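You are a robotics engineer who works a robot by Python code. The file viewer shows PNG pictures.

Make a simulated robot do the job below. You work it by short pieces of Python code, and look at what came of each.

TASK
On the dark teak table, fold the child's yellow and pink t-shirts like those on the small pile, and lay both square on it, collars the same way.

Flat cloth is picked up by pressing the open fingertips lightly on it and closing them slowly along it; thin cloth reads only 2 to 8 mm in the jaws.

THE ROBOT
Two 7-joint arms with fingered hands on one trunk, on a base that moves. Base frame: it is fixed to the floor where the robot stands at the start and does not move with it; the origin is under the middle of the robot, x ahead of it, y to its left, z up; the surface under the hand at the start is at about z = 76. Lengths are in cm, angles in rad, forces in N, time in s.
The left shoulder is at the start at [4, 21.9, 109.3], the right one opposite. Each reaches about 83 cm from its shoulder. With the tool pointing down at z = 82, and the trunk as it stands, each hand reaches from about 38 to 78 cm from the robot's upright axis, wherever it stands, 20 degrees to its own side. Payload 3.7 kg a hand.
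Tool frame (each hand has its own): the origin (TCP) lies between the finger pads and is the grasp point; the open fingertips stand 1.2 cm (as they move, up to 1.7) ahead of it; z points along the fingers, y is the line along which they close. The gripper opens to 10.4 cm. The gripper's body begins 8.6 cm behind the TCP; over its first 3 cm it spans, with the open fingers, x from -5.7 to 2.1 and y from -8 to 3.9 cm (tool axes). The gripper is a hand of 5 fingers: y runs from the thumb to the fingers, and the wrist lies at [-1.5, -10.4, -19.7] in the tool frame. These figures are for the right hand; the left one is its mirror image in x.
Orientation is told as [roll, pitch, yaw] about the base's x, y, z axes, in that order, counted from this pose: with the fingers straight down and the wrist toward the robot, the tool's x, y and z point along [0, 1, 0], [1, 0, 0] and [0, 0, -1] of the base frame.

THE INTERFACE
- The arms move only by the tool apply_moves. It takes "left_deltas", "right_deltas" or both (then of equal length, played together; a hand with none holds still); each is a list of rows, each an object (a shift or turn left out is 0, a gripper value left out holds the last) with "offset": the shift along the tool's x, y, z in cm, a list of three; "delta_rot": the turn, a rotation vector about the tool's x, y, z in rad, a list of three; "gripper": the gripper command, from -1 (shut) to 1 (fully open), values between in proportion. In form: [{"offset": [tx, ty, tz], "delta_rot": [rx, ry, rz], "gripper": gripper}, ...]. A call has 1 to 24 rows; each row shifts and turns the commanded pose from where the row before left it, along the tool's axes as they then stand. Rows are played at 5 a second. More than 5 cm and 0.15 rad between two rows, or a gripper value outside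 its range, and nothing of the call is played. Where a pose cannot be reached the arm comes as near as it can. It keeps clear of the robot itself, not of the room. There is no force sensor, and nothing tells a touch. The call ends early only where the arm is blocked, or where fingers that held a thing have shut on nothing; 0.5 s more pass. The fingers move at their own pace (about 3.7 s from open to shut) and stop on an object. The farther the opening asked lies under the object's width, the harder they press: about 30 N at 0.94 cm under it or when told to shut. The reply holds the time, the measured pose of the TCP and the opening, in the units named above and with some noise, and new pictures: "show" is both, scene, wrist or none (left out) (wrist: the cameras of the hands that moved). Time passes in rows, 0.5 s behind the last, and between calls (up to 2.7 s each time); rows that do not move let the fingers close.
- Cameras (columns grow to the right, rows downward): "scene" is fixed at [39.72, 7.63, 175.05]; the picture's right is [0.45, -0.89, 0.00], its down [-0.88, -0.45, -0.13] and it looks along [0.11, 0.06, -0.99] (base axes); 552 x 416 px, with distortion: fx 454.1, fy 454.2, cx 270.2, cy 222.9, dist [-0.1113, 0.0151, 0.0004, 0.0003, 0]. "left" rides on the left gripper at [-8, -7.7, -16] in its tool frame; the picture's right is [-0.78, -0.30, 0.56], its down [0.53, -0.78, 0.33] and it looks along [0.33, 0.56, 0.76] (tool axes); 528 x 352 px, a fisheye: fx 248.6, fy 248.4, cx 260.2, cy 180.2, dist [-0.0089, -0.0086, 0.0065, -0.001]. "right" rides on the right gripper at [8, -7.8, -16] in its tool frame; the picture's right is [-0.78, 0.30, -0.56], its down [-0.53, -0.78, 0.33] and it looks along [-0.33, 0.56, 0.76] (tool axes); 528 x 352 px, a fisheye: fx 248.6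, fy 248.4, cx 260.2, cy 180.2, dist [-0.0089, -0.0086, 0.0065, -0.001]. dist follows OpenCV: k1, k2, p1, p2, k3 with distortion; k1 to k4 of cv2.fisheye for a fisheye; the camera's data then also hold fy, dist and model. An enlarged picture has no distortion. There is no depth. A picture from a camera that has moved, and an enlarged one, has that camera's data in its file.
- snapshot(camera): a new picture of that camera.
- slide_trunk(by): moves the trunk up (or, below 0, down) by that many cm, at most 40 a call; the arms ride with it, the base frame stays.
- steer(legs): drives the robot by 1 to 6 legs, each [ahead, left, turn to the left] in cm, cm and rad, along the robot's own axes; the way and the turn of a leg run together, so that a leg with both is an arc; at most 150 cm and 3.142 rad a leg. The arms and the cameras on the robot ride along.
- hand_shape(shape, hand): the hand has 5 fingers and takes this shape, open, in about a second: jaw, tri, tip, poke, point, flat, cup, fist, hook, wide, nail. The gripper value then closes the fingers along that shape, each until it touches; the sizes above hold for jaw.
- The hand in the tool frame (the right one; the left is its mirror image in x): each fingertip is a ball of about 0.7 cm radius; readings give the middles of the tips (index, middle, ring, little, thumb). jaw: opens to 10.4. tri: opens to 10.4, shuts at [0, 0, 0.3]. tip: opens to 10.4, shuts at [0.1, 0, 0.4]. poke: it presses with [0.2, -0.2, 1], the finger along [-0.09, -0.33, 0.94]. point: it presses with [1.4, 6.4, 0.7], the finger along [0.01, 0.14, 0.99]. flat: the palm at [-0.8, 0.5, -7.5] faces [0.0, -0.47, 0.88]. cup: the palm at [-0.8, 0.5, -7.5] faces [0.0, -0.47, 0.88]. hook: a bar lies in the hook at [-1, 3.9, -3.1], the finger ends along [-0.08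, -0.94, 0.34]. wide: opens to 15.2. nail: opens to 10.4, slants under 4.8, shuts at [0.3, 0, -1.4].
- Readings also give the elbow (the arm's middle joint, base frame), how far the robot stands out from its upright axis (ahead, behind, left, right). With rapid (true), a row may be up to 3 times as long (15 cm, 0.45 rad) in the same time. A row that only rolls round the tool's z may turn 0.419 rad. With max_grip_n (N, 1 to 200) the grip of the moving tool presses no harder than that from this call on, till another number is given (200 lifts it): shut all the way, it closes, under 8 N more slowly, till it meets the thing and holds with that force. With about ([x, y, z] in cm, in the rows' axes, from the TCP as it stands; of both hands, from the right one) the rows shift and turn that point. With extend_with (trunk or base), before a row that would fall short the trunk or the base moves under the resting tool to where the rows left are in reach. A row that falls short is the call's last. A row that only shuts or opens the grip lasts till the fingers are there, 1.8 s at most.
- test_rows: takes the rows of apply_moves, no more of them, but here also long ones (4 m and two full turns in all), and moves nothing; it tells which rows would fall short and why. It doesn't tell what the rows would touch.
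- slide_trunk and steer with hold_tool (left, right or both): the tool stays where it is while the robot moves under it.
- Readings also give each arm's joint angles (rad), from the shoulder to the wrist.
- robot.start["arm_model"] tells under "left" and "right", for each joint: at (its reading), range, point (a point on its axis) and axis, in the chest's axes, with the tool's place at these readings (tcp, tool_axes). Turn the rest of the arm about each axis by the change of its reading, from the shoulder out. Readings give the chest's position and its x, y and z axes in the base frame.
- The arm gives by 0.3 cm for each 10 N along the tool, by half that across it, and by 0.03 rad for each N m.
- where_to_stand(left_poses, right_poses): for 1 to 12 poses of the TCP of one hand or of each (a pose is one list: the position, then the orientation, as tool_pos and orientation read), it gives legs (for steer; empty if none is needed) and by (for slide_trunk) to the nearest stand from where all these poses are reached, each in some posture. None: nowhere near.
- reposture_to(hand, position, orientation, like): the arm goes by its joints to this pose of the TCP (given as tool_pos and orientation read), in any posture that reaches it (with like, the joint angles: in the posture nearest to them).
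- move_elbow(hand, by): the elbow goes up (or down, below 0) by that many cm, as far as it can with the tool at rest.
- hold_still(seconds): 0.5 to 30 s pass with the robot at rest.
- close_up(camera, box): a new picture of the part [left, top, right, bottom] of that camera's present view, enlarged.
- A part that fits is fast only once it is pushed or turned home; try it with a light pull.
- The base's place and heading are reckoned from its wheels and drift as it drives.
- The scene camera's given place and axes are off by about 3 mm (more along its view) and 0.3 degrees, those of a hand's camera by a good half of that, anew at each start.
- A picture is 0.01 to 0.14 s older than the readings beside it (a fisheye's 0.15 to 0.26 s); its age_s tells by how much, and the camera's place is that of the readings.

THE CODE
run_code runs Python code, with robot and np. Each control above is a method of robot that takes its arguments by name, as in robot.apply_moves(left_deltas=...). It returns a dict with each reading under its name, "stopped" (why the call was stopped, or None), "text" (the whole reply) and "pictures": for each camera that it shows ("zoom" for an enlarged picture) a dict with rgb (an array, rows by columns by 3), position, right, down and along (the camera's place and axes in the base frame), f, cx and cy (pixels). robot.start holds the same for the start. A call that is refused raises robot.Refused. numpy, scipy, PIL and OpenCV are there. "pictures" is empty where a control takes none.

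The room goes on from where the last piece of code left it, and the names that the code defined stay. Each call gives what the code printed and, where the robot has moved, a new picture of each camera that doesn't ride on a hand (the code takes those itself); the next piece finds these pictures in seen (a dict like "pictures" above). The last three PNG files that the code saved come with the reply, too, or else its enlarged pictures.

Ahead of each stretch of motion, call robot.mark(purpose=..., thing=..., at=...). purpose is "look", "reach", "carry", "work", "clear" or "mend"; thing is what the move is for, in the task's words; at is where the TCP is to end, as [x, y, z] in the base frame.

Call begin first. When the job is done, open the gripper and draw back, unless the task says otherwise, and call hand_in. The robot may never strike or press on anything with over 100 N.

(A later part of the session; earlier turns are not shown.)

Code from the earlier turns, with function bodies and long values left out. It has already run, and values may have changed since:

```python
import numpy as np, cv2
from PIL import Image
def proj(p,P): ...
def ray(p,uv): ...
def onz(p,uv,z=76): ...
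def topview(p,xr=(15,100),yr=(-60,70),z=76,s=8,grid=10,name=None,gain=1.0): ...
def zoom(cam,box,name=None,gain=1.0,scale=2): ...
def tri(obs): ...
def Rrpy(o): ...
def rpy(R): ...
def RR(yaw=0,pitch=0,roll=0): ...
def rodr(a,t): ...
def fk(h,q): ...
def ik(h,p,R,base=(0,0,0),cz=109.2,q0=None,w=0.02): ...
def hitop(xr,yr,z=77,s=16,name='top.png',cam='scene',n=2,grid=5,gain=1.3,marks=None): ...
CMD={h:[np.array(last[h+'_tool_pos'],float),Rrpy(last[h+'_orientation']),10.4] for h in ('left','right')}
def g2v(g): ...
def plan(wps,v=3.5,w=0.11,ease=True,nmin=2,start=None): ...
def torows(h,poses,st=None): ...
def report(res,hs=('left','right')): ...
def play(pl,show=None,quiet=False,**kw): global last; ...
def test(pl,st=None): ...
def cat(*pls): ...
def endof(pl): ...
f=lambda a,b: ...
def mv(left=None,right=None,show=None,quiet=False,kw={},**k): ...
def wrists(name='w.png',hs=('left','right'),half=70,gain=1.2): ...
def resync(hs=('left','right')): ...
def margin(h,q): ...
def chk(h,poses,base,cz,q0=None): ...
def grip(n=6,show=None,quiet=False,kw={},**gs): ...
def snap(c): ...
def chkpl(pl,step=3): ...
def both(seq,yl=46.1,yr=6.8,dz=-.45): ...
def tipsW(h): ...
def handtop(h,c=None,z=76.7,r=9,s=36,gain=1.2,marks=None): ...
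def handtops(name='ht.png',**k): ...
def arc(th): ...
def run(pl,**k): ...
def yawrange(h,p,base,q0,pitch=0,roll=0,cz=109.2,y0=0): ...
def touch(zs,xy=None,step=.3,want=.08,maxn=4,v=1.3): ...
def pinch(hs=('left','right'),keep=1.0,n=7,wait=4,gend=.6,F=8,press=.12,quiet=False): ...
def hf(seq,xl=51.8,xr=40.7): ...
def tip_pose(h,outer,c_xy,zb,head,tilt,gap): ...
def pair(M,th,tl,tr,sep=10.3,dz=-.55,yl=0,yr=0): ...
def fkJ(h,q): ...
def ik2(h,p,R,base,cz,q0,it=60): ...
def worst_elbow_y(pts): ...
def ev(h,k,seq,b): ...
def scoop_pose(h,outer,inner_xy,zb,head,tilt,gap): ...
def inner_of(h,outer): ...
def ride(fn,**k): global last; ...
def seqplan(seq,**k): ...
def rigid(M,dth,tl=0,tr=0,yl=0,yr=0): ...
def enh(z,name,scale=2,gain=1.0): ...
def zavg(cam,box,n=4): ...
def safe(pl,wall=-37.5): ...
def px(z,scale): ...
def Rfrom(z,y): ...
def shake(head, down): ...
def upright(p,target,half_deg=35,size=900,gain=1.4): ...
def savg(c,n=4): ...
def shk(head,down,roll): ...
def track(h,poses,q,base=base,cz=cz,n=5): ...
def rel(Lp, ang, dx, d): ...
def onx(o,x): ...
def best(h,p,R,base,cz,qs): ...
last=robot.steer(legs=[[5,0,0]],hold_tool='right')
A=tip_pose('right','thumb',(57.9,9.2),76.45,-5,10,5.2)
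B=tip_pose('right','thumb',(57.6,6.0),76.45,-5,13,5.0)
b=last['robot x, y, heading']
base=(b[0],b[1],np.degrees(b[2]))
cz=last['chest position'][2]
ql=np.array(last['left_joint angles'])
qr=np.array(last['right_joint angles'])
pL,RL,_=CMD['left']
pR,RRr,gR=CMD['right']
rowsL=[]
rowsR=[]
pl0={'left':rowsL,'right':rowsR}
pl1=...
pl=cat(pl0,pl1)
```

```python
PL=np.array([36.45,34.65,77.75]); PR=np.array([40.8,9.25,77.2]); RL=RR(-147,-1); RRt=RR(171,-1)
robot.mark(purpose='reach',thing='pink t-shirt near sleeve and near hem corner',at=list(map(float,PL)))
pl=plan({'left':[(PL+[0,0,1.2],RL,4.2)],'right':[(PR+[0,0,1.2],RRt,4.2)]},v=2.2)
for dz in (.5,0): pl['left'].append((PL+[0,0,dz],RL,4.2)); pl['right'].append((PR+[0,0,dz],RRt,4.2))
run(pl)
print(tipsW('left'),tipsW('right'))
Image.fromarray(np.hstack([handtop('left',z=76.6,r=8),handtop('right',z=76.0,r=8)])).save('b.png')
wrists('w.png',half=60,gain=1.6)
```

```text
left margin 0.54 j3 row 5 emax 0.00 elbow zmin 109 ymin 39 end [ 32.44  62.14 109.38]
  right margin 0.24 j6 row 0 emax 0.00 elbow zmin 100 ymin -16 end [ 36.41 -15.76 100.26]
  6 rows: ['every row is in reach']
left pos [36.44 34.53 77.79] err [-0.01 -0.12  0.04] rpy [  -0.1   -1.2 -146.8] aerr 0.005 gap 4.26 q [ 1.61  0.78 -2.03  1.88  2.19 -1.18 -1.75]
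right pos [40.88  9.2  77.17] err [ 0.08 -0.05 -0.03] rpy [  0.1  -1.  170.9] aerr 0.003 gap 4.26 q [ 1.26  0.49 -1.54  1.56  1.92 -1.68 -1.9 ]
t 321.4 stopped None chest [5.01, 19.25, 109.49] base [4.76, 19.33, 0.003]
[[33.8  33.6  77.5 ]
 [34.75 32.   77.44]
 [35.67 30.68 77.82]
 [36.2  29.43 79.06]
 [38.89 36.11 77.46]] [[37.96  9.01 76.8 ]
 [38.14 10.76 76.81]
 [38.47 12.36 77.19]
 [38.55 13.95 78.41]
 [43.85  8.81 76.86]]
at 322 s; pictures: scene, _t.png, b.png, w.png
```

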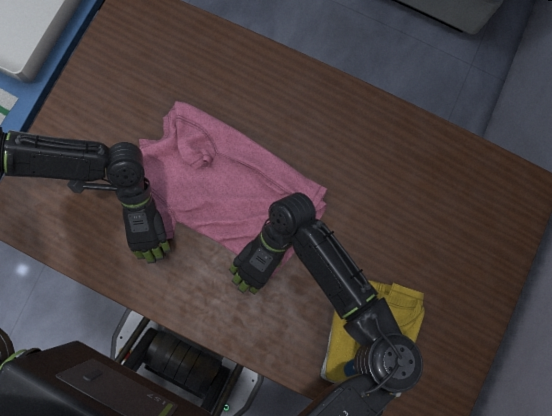

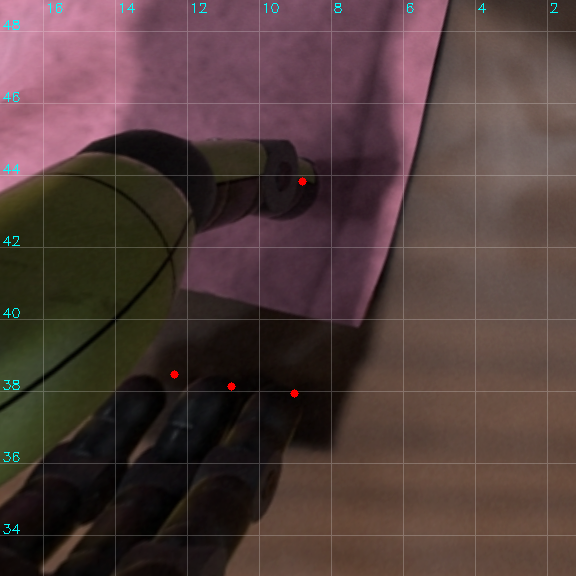

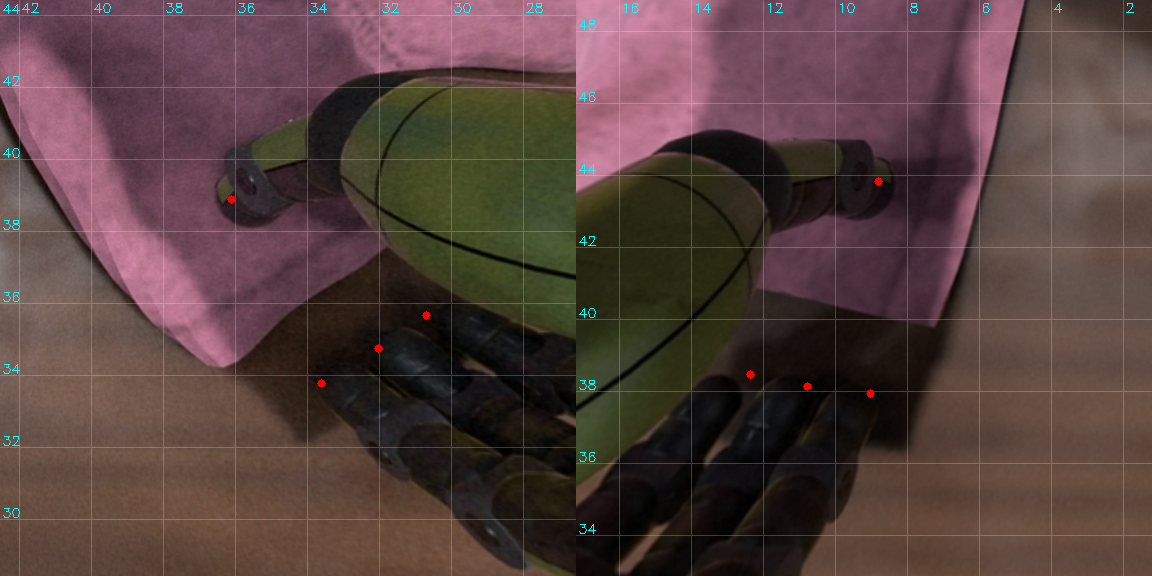

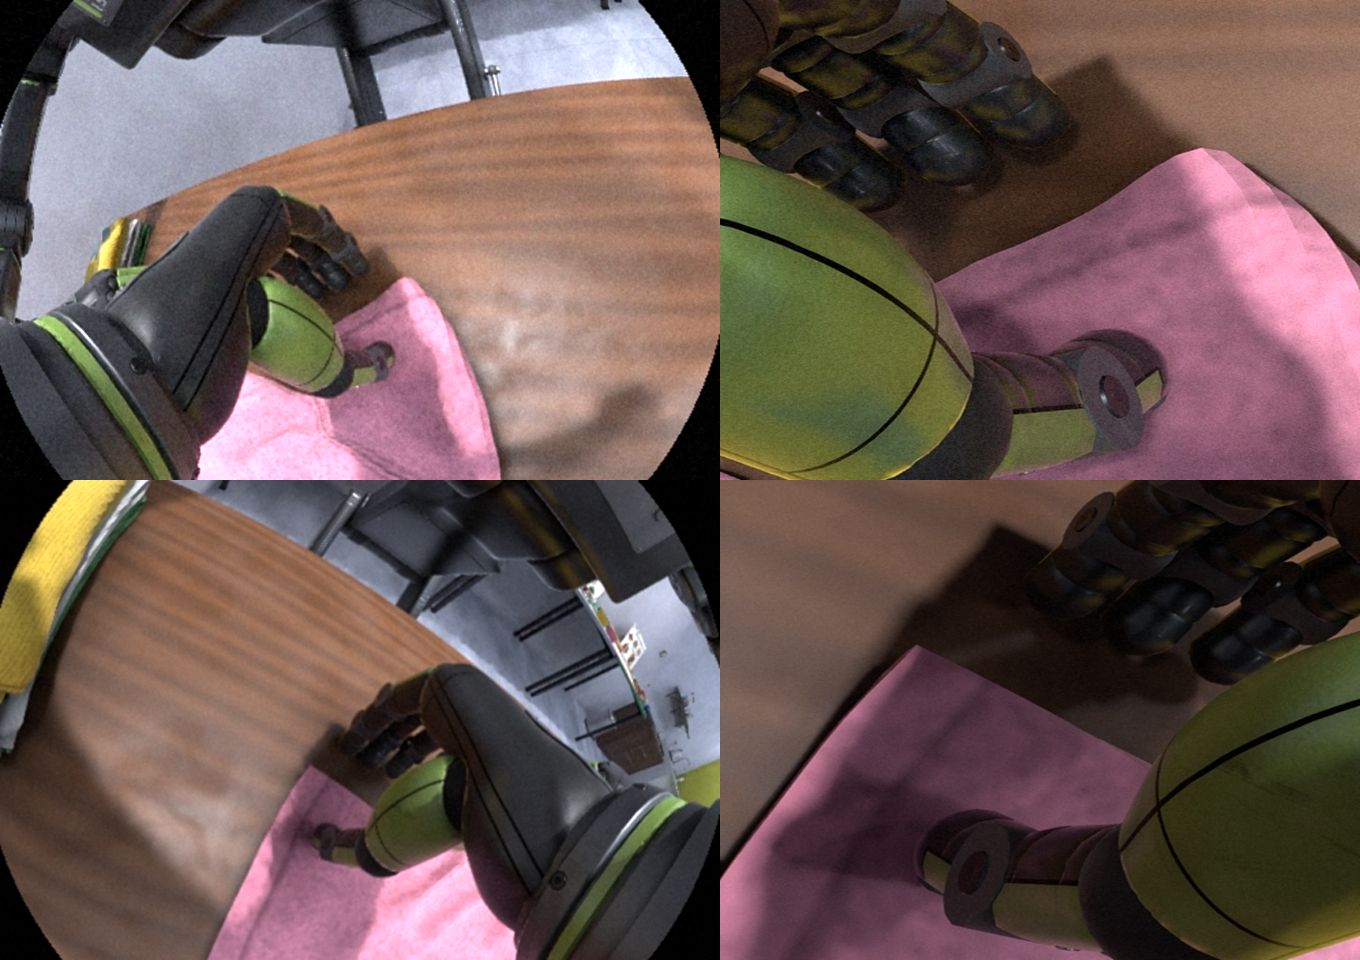

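```python
touch({'left':77.45,'right':76.8},maxn=3,want=.1)
pinch(('left','right'),keep=.85,n=9,press=.15)
wrists('w.png',half=55,gain=1.6)
```

```text
left margin 0.54 j3 row 1 emax 0.00 elbow zmin 109 ymin 39 end [ 32.51  62.05 109.33]
  right margin 0.33 j6 row 0 emax 0.00 elbow zmin 100 ymin -16 end [ 36.4  -15.66 100.48]
  2 rows: ['every row is in reach']
{'left': (77.45, 0.07), 'right': (76.8, 0.2)}
{'left': (77.15, 0.33), 'right': (76.8, 0.18)}
left pos [36.49 34.55 77.48] err [ 0.04 -0.1   0.33] rpy [  -0.1   -0.8 -146.8] aerr 0.005 gap 4.16 q [ 1.6   0.78 -2.03  1.87  2.18 -1.17 -1.75]
right pos [40.9   9.19 76.98] err [ 0.1  -0.06  0.18] rpy [  0.   -0.7 170.9] aerr 0.006 gap 4.31 q [ 1.26  0.49 -1.54  1.56  1.91 -1.67 -1.9 ]
t 323.4 stopped None chest [4.87, 19.24, 109.47] base [4.76, 19.33, 0.003]
left pos [37.83 35.39 77.44] err [ 0.1  -0.09  0.11] rpy [   0.    -1.  -146.8] aerr 0.004 gap 0.1 q [ 1.59  0.78 -2.01  1.82  2.19 -1.21 -1.79]
right pos [42.36  8.96 76.83] err [ 0.05 -0.05  0.  ] rpy [  0.1  -1.  170.9] aerr 0.003 gap 0.59 q [ 1.26  0.47 -1.53  1.49  1.92 -1.7  -1.95]
t 326.8 stopped None chest [4.99, 19.22, 109.46] base [4.76, 19.33, 0.003]
left [[-0.58, 0.56, 0.44], [1.02, 0.56, 0.41], [2.85, 0.07, 0.1], [4.33, 0.32, -1.14], [-0.07, -0.77, 0.21]]
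right [[0.58, 0.7, 0.2], [-1.1, 0.51, 0.26], [-2.84, 0.3, 0.12], [-4.31, 0.42, -1.23], [-0.05, -0.84, 0.12]]
at 327 s; pictures: scene, w.png
```

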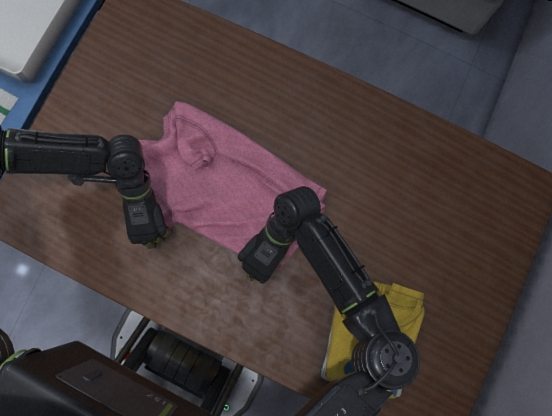

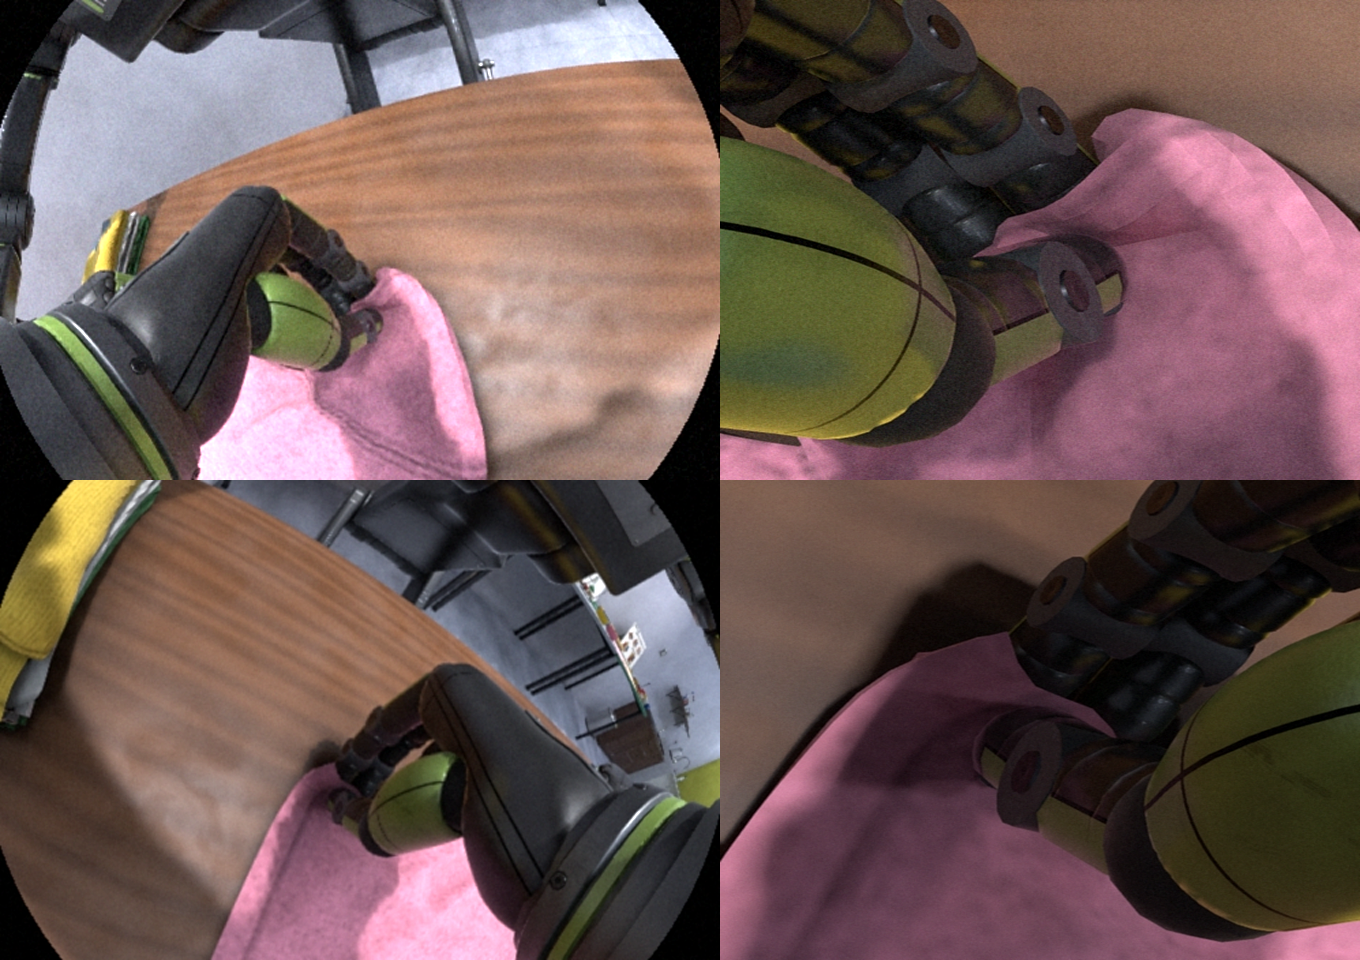

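```python
robot.mark(purpose='work',thing='pink t-shirt: fold the near side in',at=[61,34,80])
pL,RL,_=CMD['left']; pR,RRt,_=CMD['right']
pl={'left':[(pL,RL,0)],'right':[(pR,RRt,0)]}
pl=cat(pl,plan({'left':[(pL+[.4,0,2.6],RR(-149,2),0)],'right':[(pR+[.6,0,2.2],RR(172,3),0)]},v=1.0))
run(pl)
print(last['left_fingertips'],last['right_fingertips'])
wrists('w.png',half=55,gain=1.6)
```

```text
left margin 0.55 j3 row 0 emax 0.00 elbow zmin 109 ymin 39 end [ 32.41  62.14 110.78]
  right margin 0.31 j6 row 4 emax 0.00 elbow zmin 101 ymin -16 end [ 36.9  -15.56 101.97]
  5 rows: ['every row is in reach']
left pos [38.2  35.42 79.92] err [ 0.07 -0.06 -0.01] rpy [   0.     1.9 -148.9] aerr 0.002 gap 0.1 q [ 1.65  0.79 -1.99  1.87  2.17 -1.25 -1.75]
right pos [42.96  8.97 78.93] err [ 0.05 -0.04 -0.1 ] rpy [ -0.2   2.8 171.9] aerr 0.005 gap 0.57 q [ 1.3   0.48 -1.51  1.56  1.89 -1.7  -1.91]
t 328.1 stopped None chest [5.02, 19.22, 109.46] base [4.76, 19.33, 0.003]
[[-0.58, 0.56, 0.44], [1.11, 0.51, 0.31], [2.74, -0.01, 0.08], [4.15, 0.2, -1.21], [-0.07, -0.77, 0.21]] [[0.58, 0.7, 0.2], [-1.1, 0.51, 0.26], [-2.84, 0.3, 0.12], [-4.31, 0.42, -1.23], [-0.05, -0.84, 0.12]]
at 328 s; pictures: scene, w.png
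```

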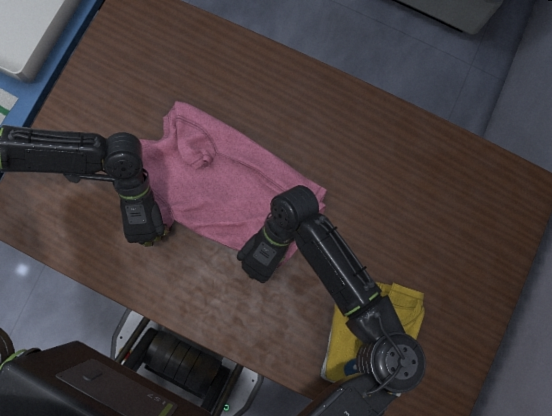

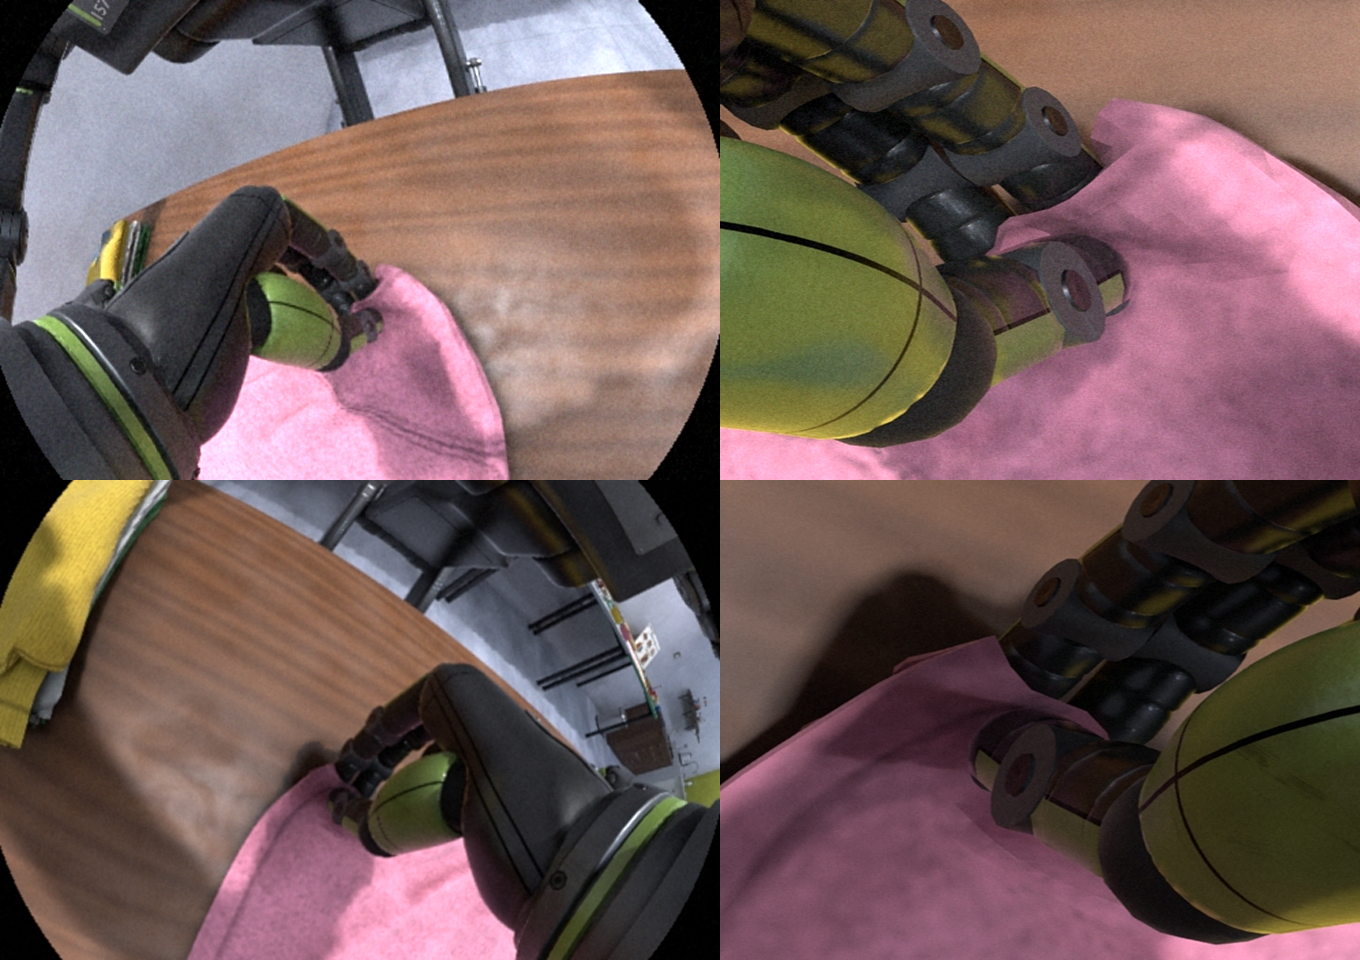

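```python
wl=[];wr=[]
for ang,rl,rr,yaw in [(40,11.6,3.6,-155),(75,11.5,3.7,-166),(110,11.3,3.7,-178),(142,10.9,3.5,-189)]:
    a=np.radians(ang)
    dl=-rl*np.cos(a); dr=-rr*np.cos(a)
    wl.append(((49.7+dl*.996,34.45-dl*.093,76.9+rl*np.sin(a)),RR(yaw,3),0))
    wr.append(((46.3+dr*.996,8.7-dr*.093,76.5+rr*np.sin(a)),RR(173+ang*.03,1),0))
print([np.round(w[0],1) for w in wl],[np.round(w[0],1) for w in wr])
pl=plan({'left':wl,'right':wr},v=2.2,w=.1)
robot.mark(purpose='work',thing='pink t-shirt: fold the near side in',at=[59.7,33.5,79.7])
run(pl)
hitop((34,74),(-2,54),76.9,19,'a.png'); 
wrists('w.png',half=90,gain=1.5)
```

```text
[array([40.8, 35.3, 84.4]), array([46.7, 34.7, 88. ]), array([53.5, 34.1, 87.5]), array([58.3, 33.7, 83.6])] [array([43.6,  9. , 78.8]), array([45.3,  8.8, 80.1]), array([47.6,  8.6, 80. ]), array([49. ,  8.4, 78.7])]
  left margin 0.06 j6 row 13 emax 0.00 elbow zmin 109 ymin 31 end [ 40.43  41.4  108.87]
  right margin 0.17 j6 row 12 emax 0.00 elbow zmin 102 ymin -15 end [ 38.63 -11.1  102.4 ]
  14 rows: ['every row is in reach']
left pos [58.34 33.56 83.6 ] err [ 0.09 -0.09 -0.01] rpy [ -0.2   2.8 171.1] aerr 0.005 gap 0.08 q [ 1.58  0.09 -1.93  0.59  2.07 -1.95 -2.8 ]
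right pos [49.12  8.36 78.6 ] err [ 0.07 -0.08 -0.05] rpy [  0.    0.9 177.2] aerr 0.003 gap 0.57 q [ 1.35  0.34 -1.54  1.2   1.89 -1.84 -2.19]
t 331.8 stopped None chest [5.09, 19.17, 109.06] base [4.76, 19.33, 0.003]
at 332 s; pictures: scene, a.png, w.png
```

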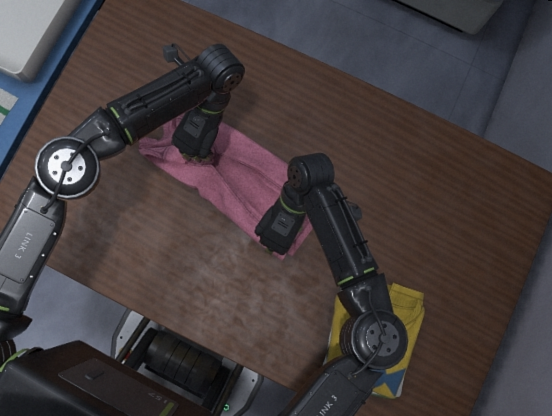

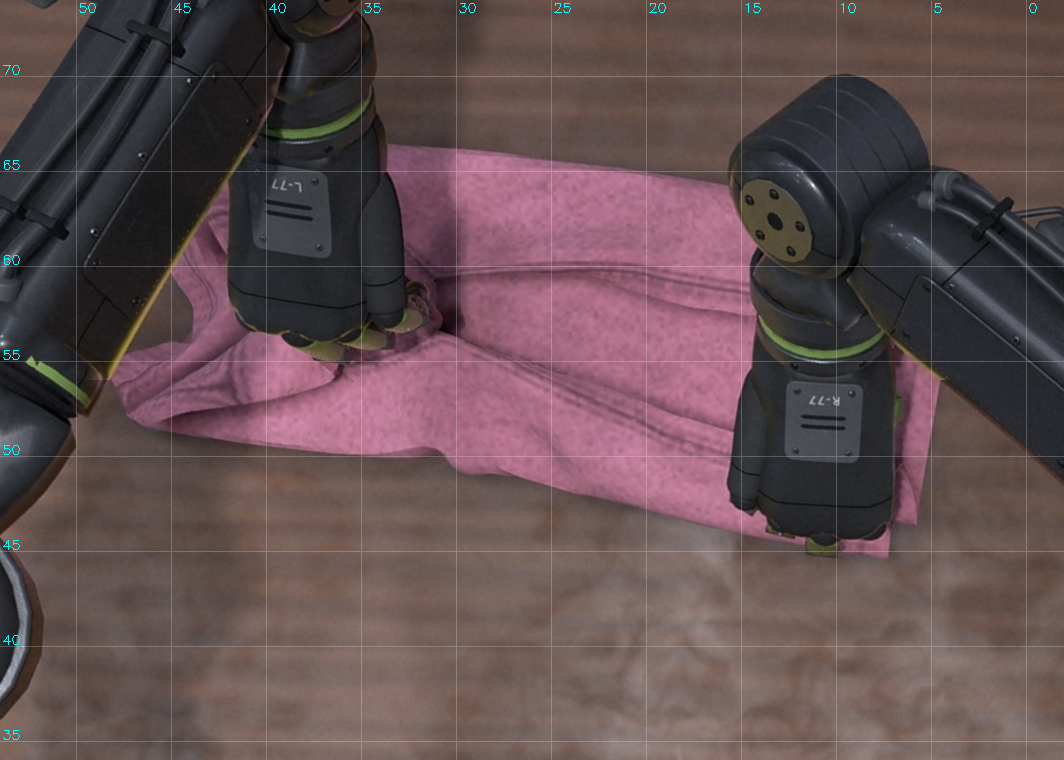

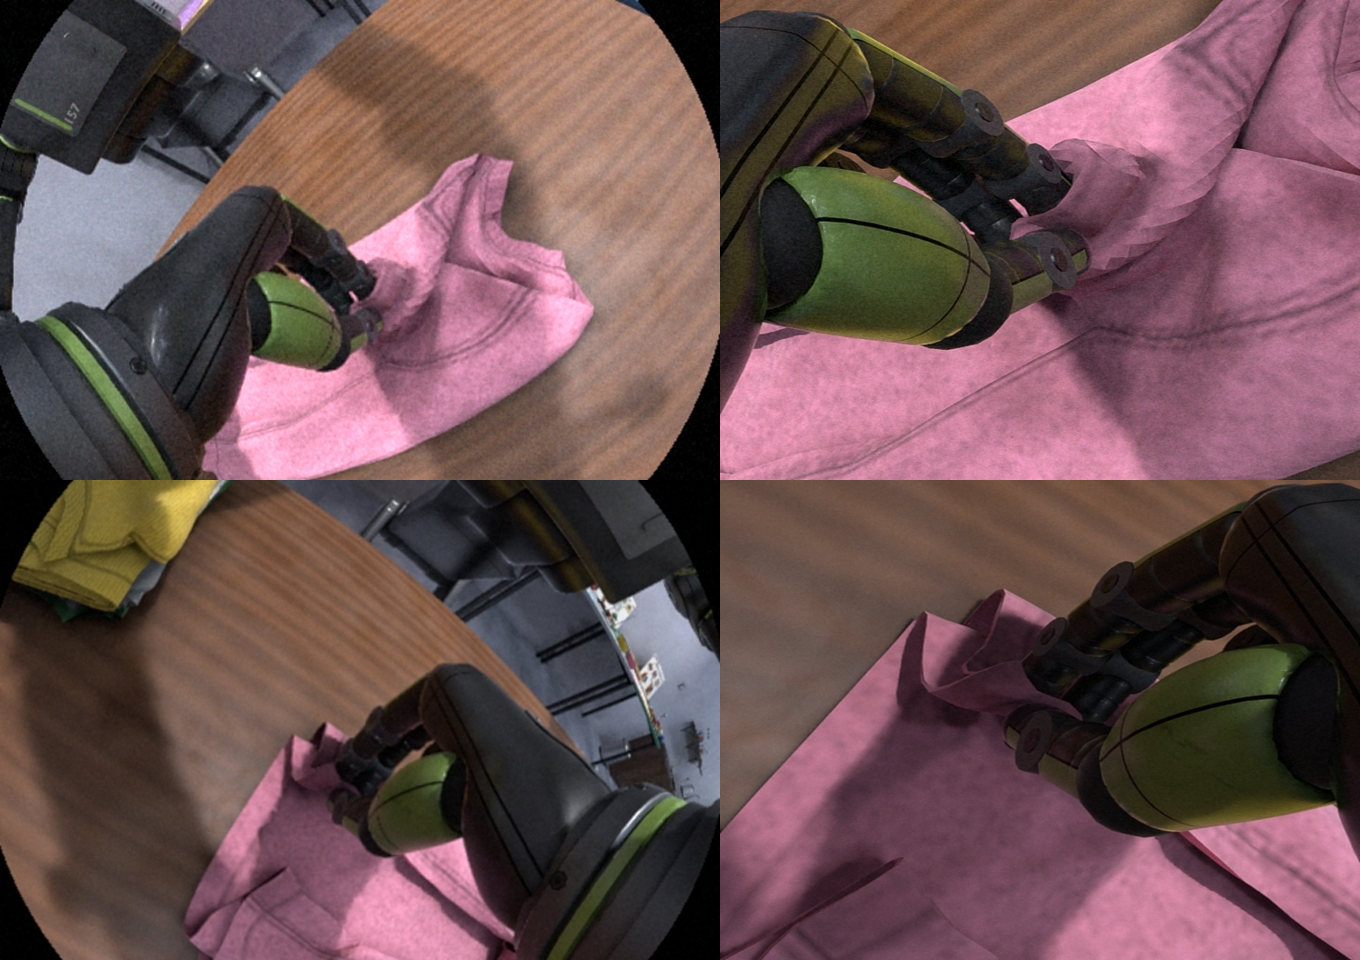

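```python
robot.mark(purpose='work',thing='pink t-shirt: fold the near side in',at=[57.8,33.8,79.6])
run(plan({'left':[((57.8,33.9,79.6),RR(-189,4),0)],'right':[((50.2,8.0,78.1),RR(177,1),0)]},v=1.1,w=.1))
hitop((34,74),(-2,54),76.9,19,'a.png'); 
wrists('w.png',half=90,gain=1.5)
```

```text
left margin 0.06 j6 row 0 emax 0.00 elbow zmin 107 ymin 31 end [ 40.33  42.41 106.85]
  right margin 0.16 j6 row 4 emax 0.00 elbow zmin 102 ymin -11 end [ 38.85 -10.52 102.25]
  5 rows: ['every row is in reach']
left pos [57.86 33.85 79.49] err [ 0.06 -0.05 -0.11] rpy [  0.1   3.9 171.2] aerr 0.004 gap 0.08 q [ 1.54  0.12 -1.97  0.65  2.08 -1.84 -2.79]
right pos [50.31  7.94 78.06] err [ 0.11 -0.06 -0.04] rpy [  0.    0.9 177.2] aerr 0.004 gap 0.57 q [ 1.35  0.31 -1.54  1.11  1.87 -1.85 -2.25]
t 334.1 stopped None chest [5.1, 19.16, 109.08] base [4.76, 19.33, 0.003]
at 334 s; pictures: scene, a.png, w.png
```

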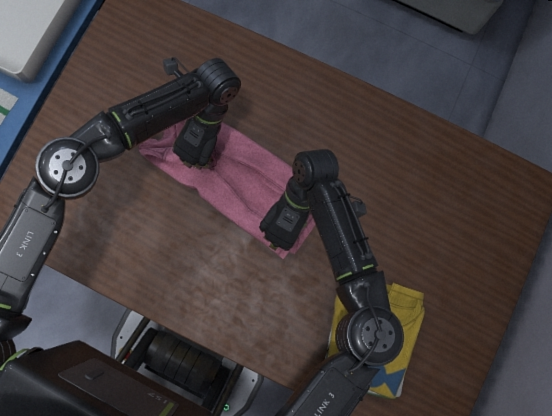

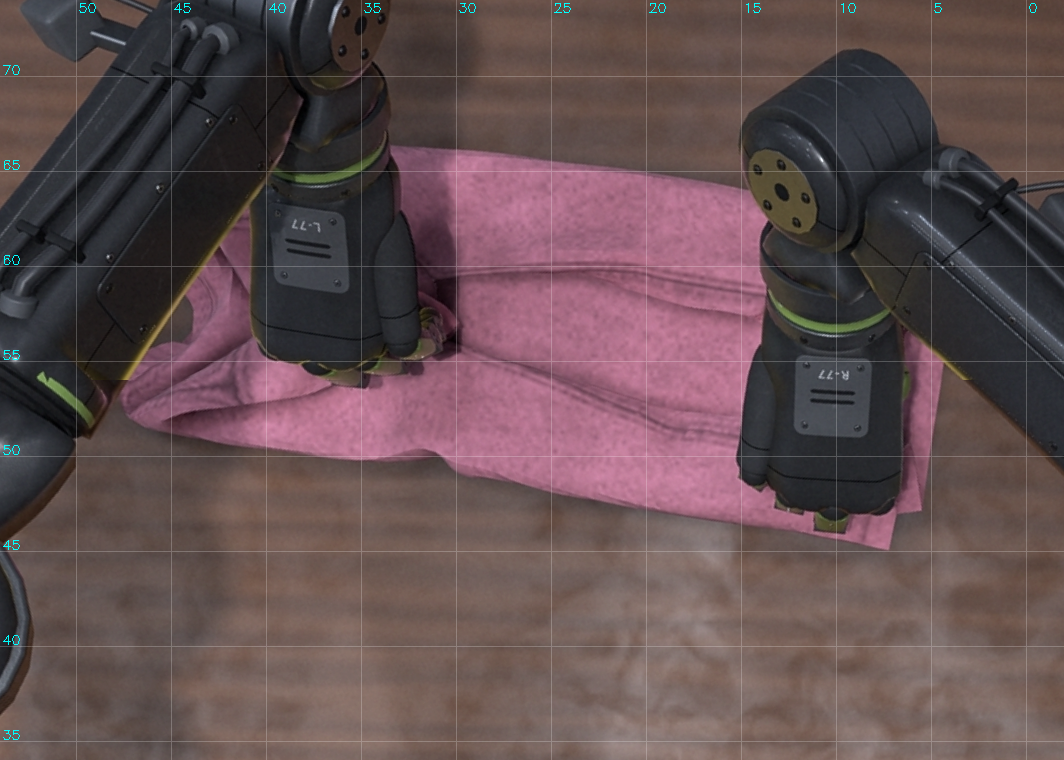

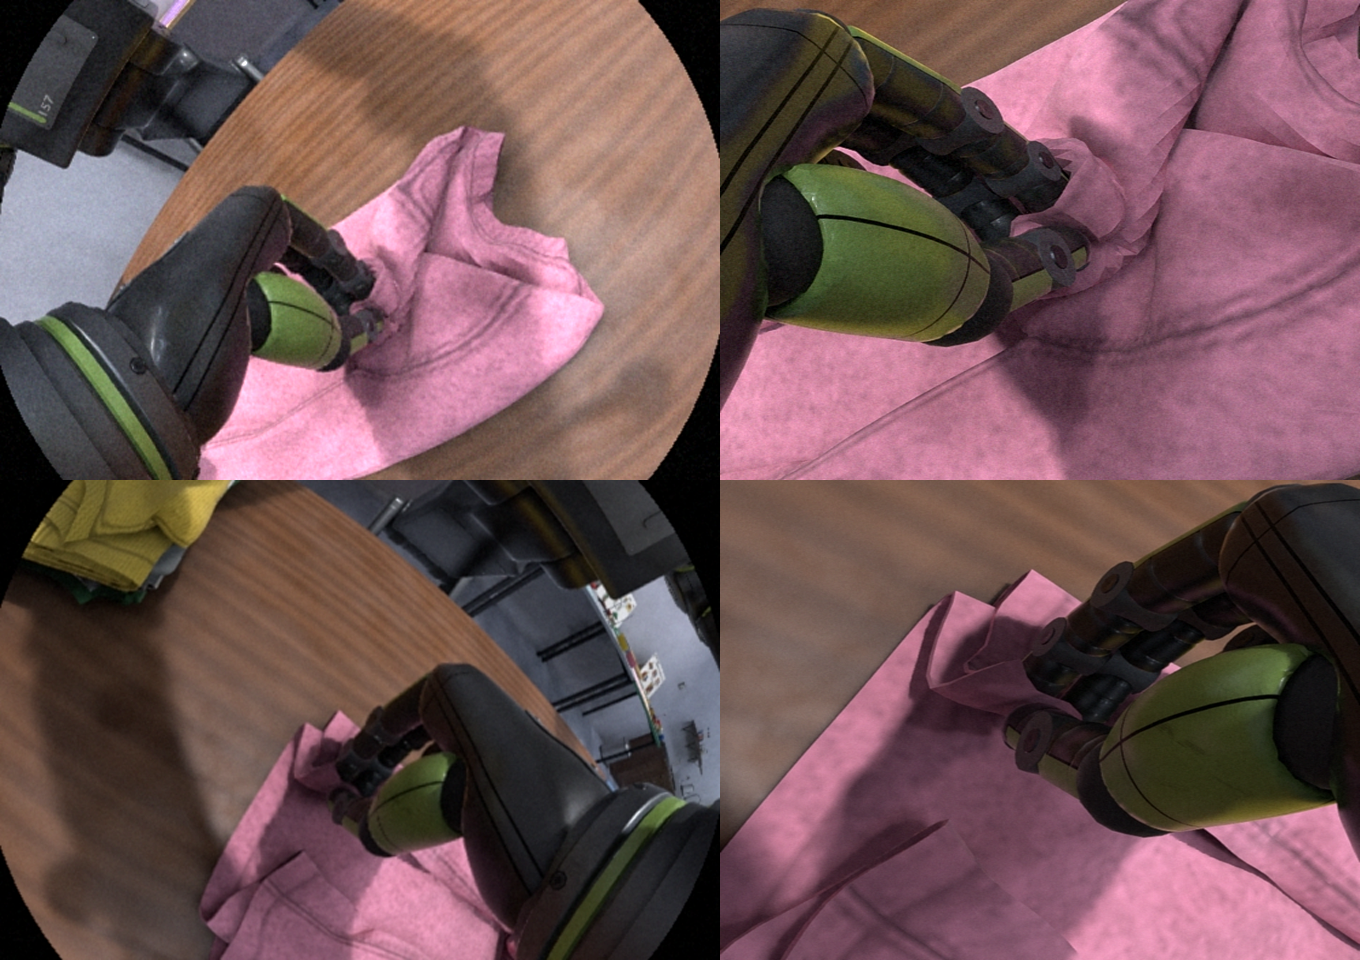

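```python
z=zavg('right',[195,160,285,250],6); enh(z,'a.png',2,1.7)
z3=zavg('scene',[255,215,315,275],6); enh(z3,'b.png',2,1.2)
z=zavg('left',[235,100,385,250],6); enh(z,'c.png',2,1.1)
```

```text
at 334 s; pictures: a.png, b.png, c.png
```

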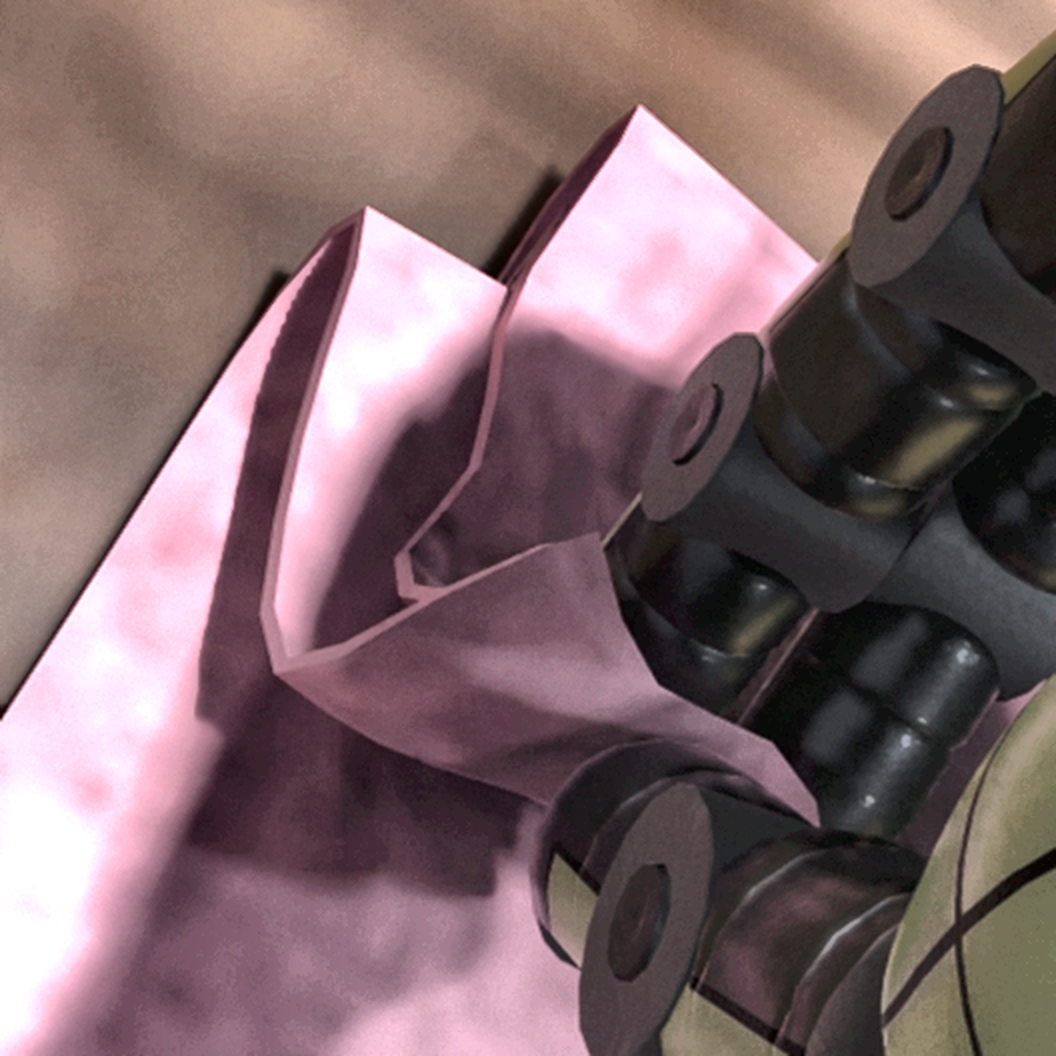

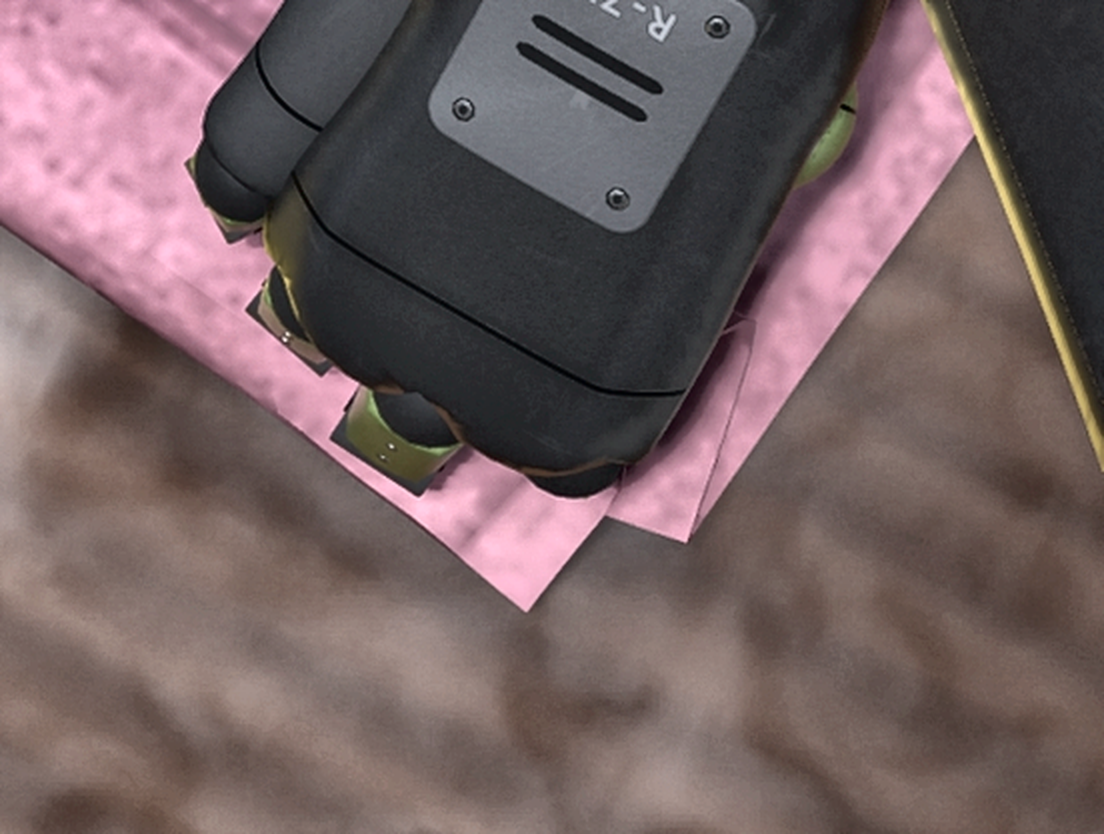

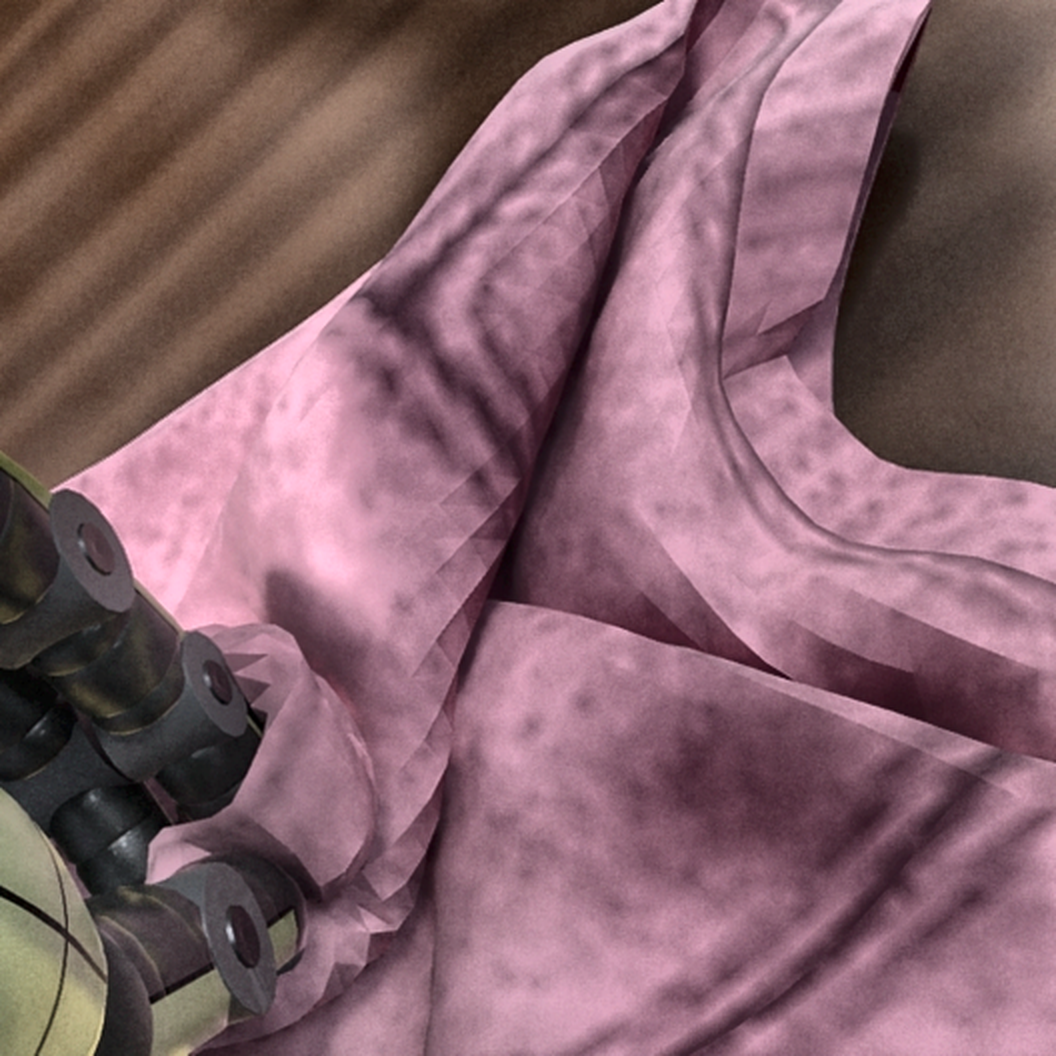

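```python
pL,RL,_=CMD['left']; pR,RRt,_=CMD['right']
robot.mark(purpose='clear',thing='pink t-shirt near flap',at=[60,35,86])
rowsL=[];rowsR=[]
for gg in (.8,1.6,2.3,3.0,3.5):
    rowsL.append((pL-RRt[:,1]*0+(-RL[:,1])*max(gg-.5,0)/2*.9,RR(-189,4+gg*1.5),gg)); rowsR.append((pR-RRt[:,1]*max(gg-.6,0)/2,RR(177,1+gg*2),gg))
pl0={'left':rowsL,'right':rowsR}
pl1=plan({'left':[((61.8,33.8,80.2),RR(-186,15),3.6),((62.5,35,85),RR(-172,14),3.8)],
          'right':[((54.6,7.7,78.5),RR(176,13),3.6),((55,8,84),RR(160,12),3.8)]},v=1.6,w=.1,start=endof(pl0))
pl=cat(pl0,pl1); run(pl)
wrists('w.png',half=90,gain=1.4)
hitop((34,74),(-2,54),76.9,19,'a.png');
```

```text
left margin 0.18 j6 row 0 emax 0.00 elbow zmin 107 ymin 31 end [ 40.34  43.43 110.08]
  right margin 0.18 j6 row 0 emax 0.00 elbow zmin 102 ymin -12 end [ 39.06 -11.86 105.75]
  12 rows: ['every row is in reach']
left pos [62.53 34.97 84.96] err [ 0.03 -0.03 -0.04] rpy [   0.1   14.2 -172. ] aerr 0.003 gap 3.51 q [ 1.62  0.17 -1.88  0.62  2.06 -1.77 -2.57]
right pos [55.13  7.94 83.98] err [ 0.13 -0.06 -0.02] rpy [ -0.1  12.4 160.1] aerr 0.007 gap 3.59 q [ 1.46  0.36 -1.48  1.16  1.85 -1.74 -1.97]
t 337.3 stopped None chest [5.14, 19.18, 109.13] base [4.76, 19.33, 0.003]
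at 338 s; pictures: scene, w.png, a.png
```

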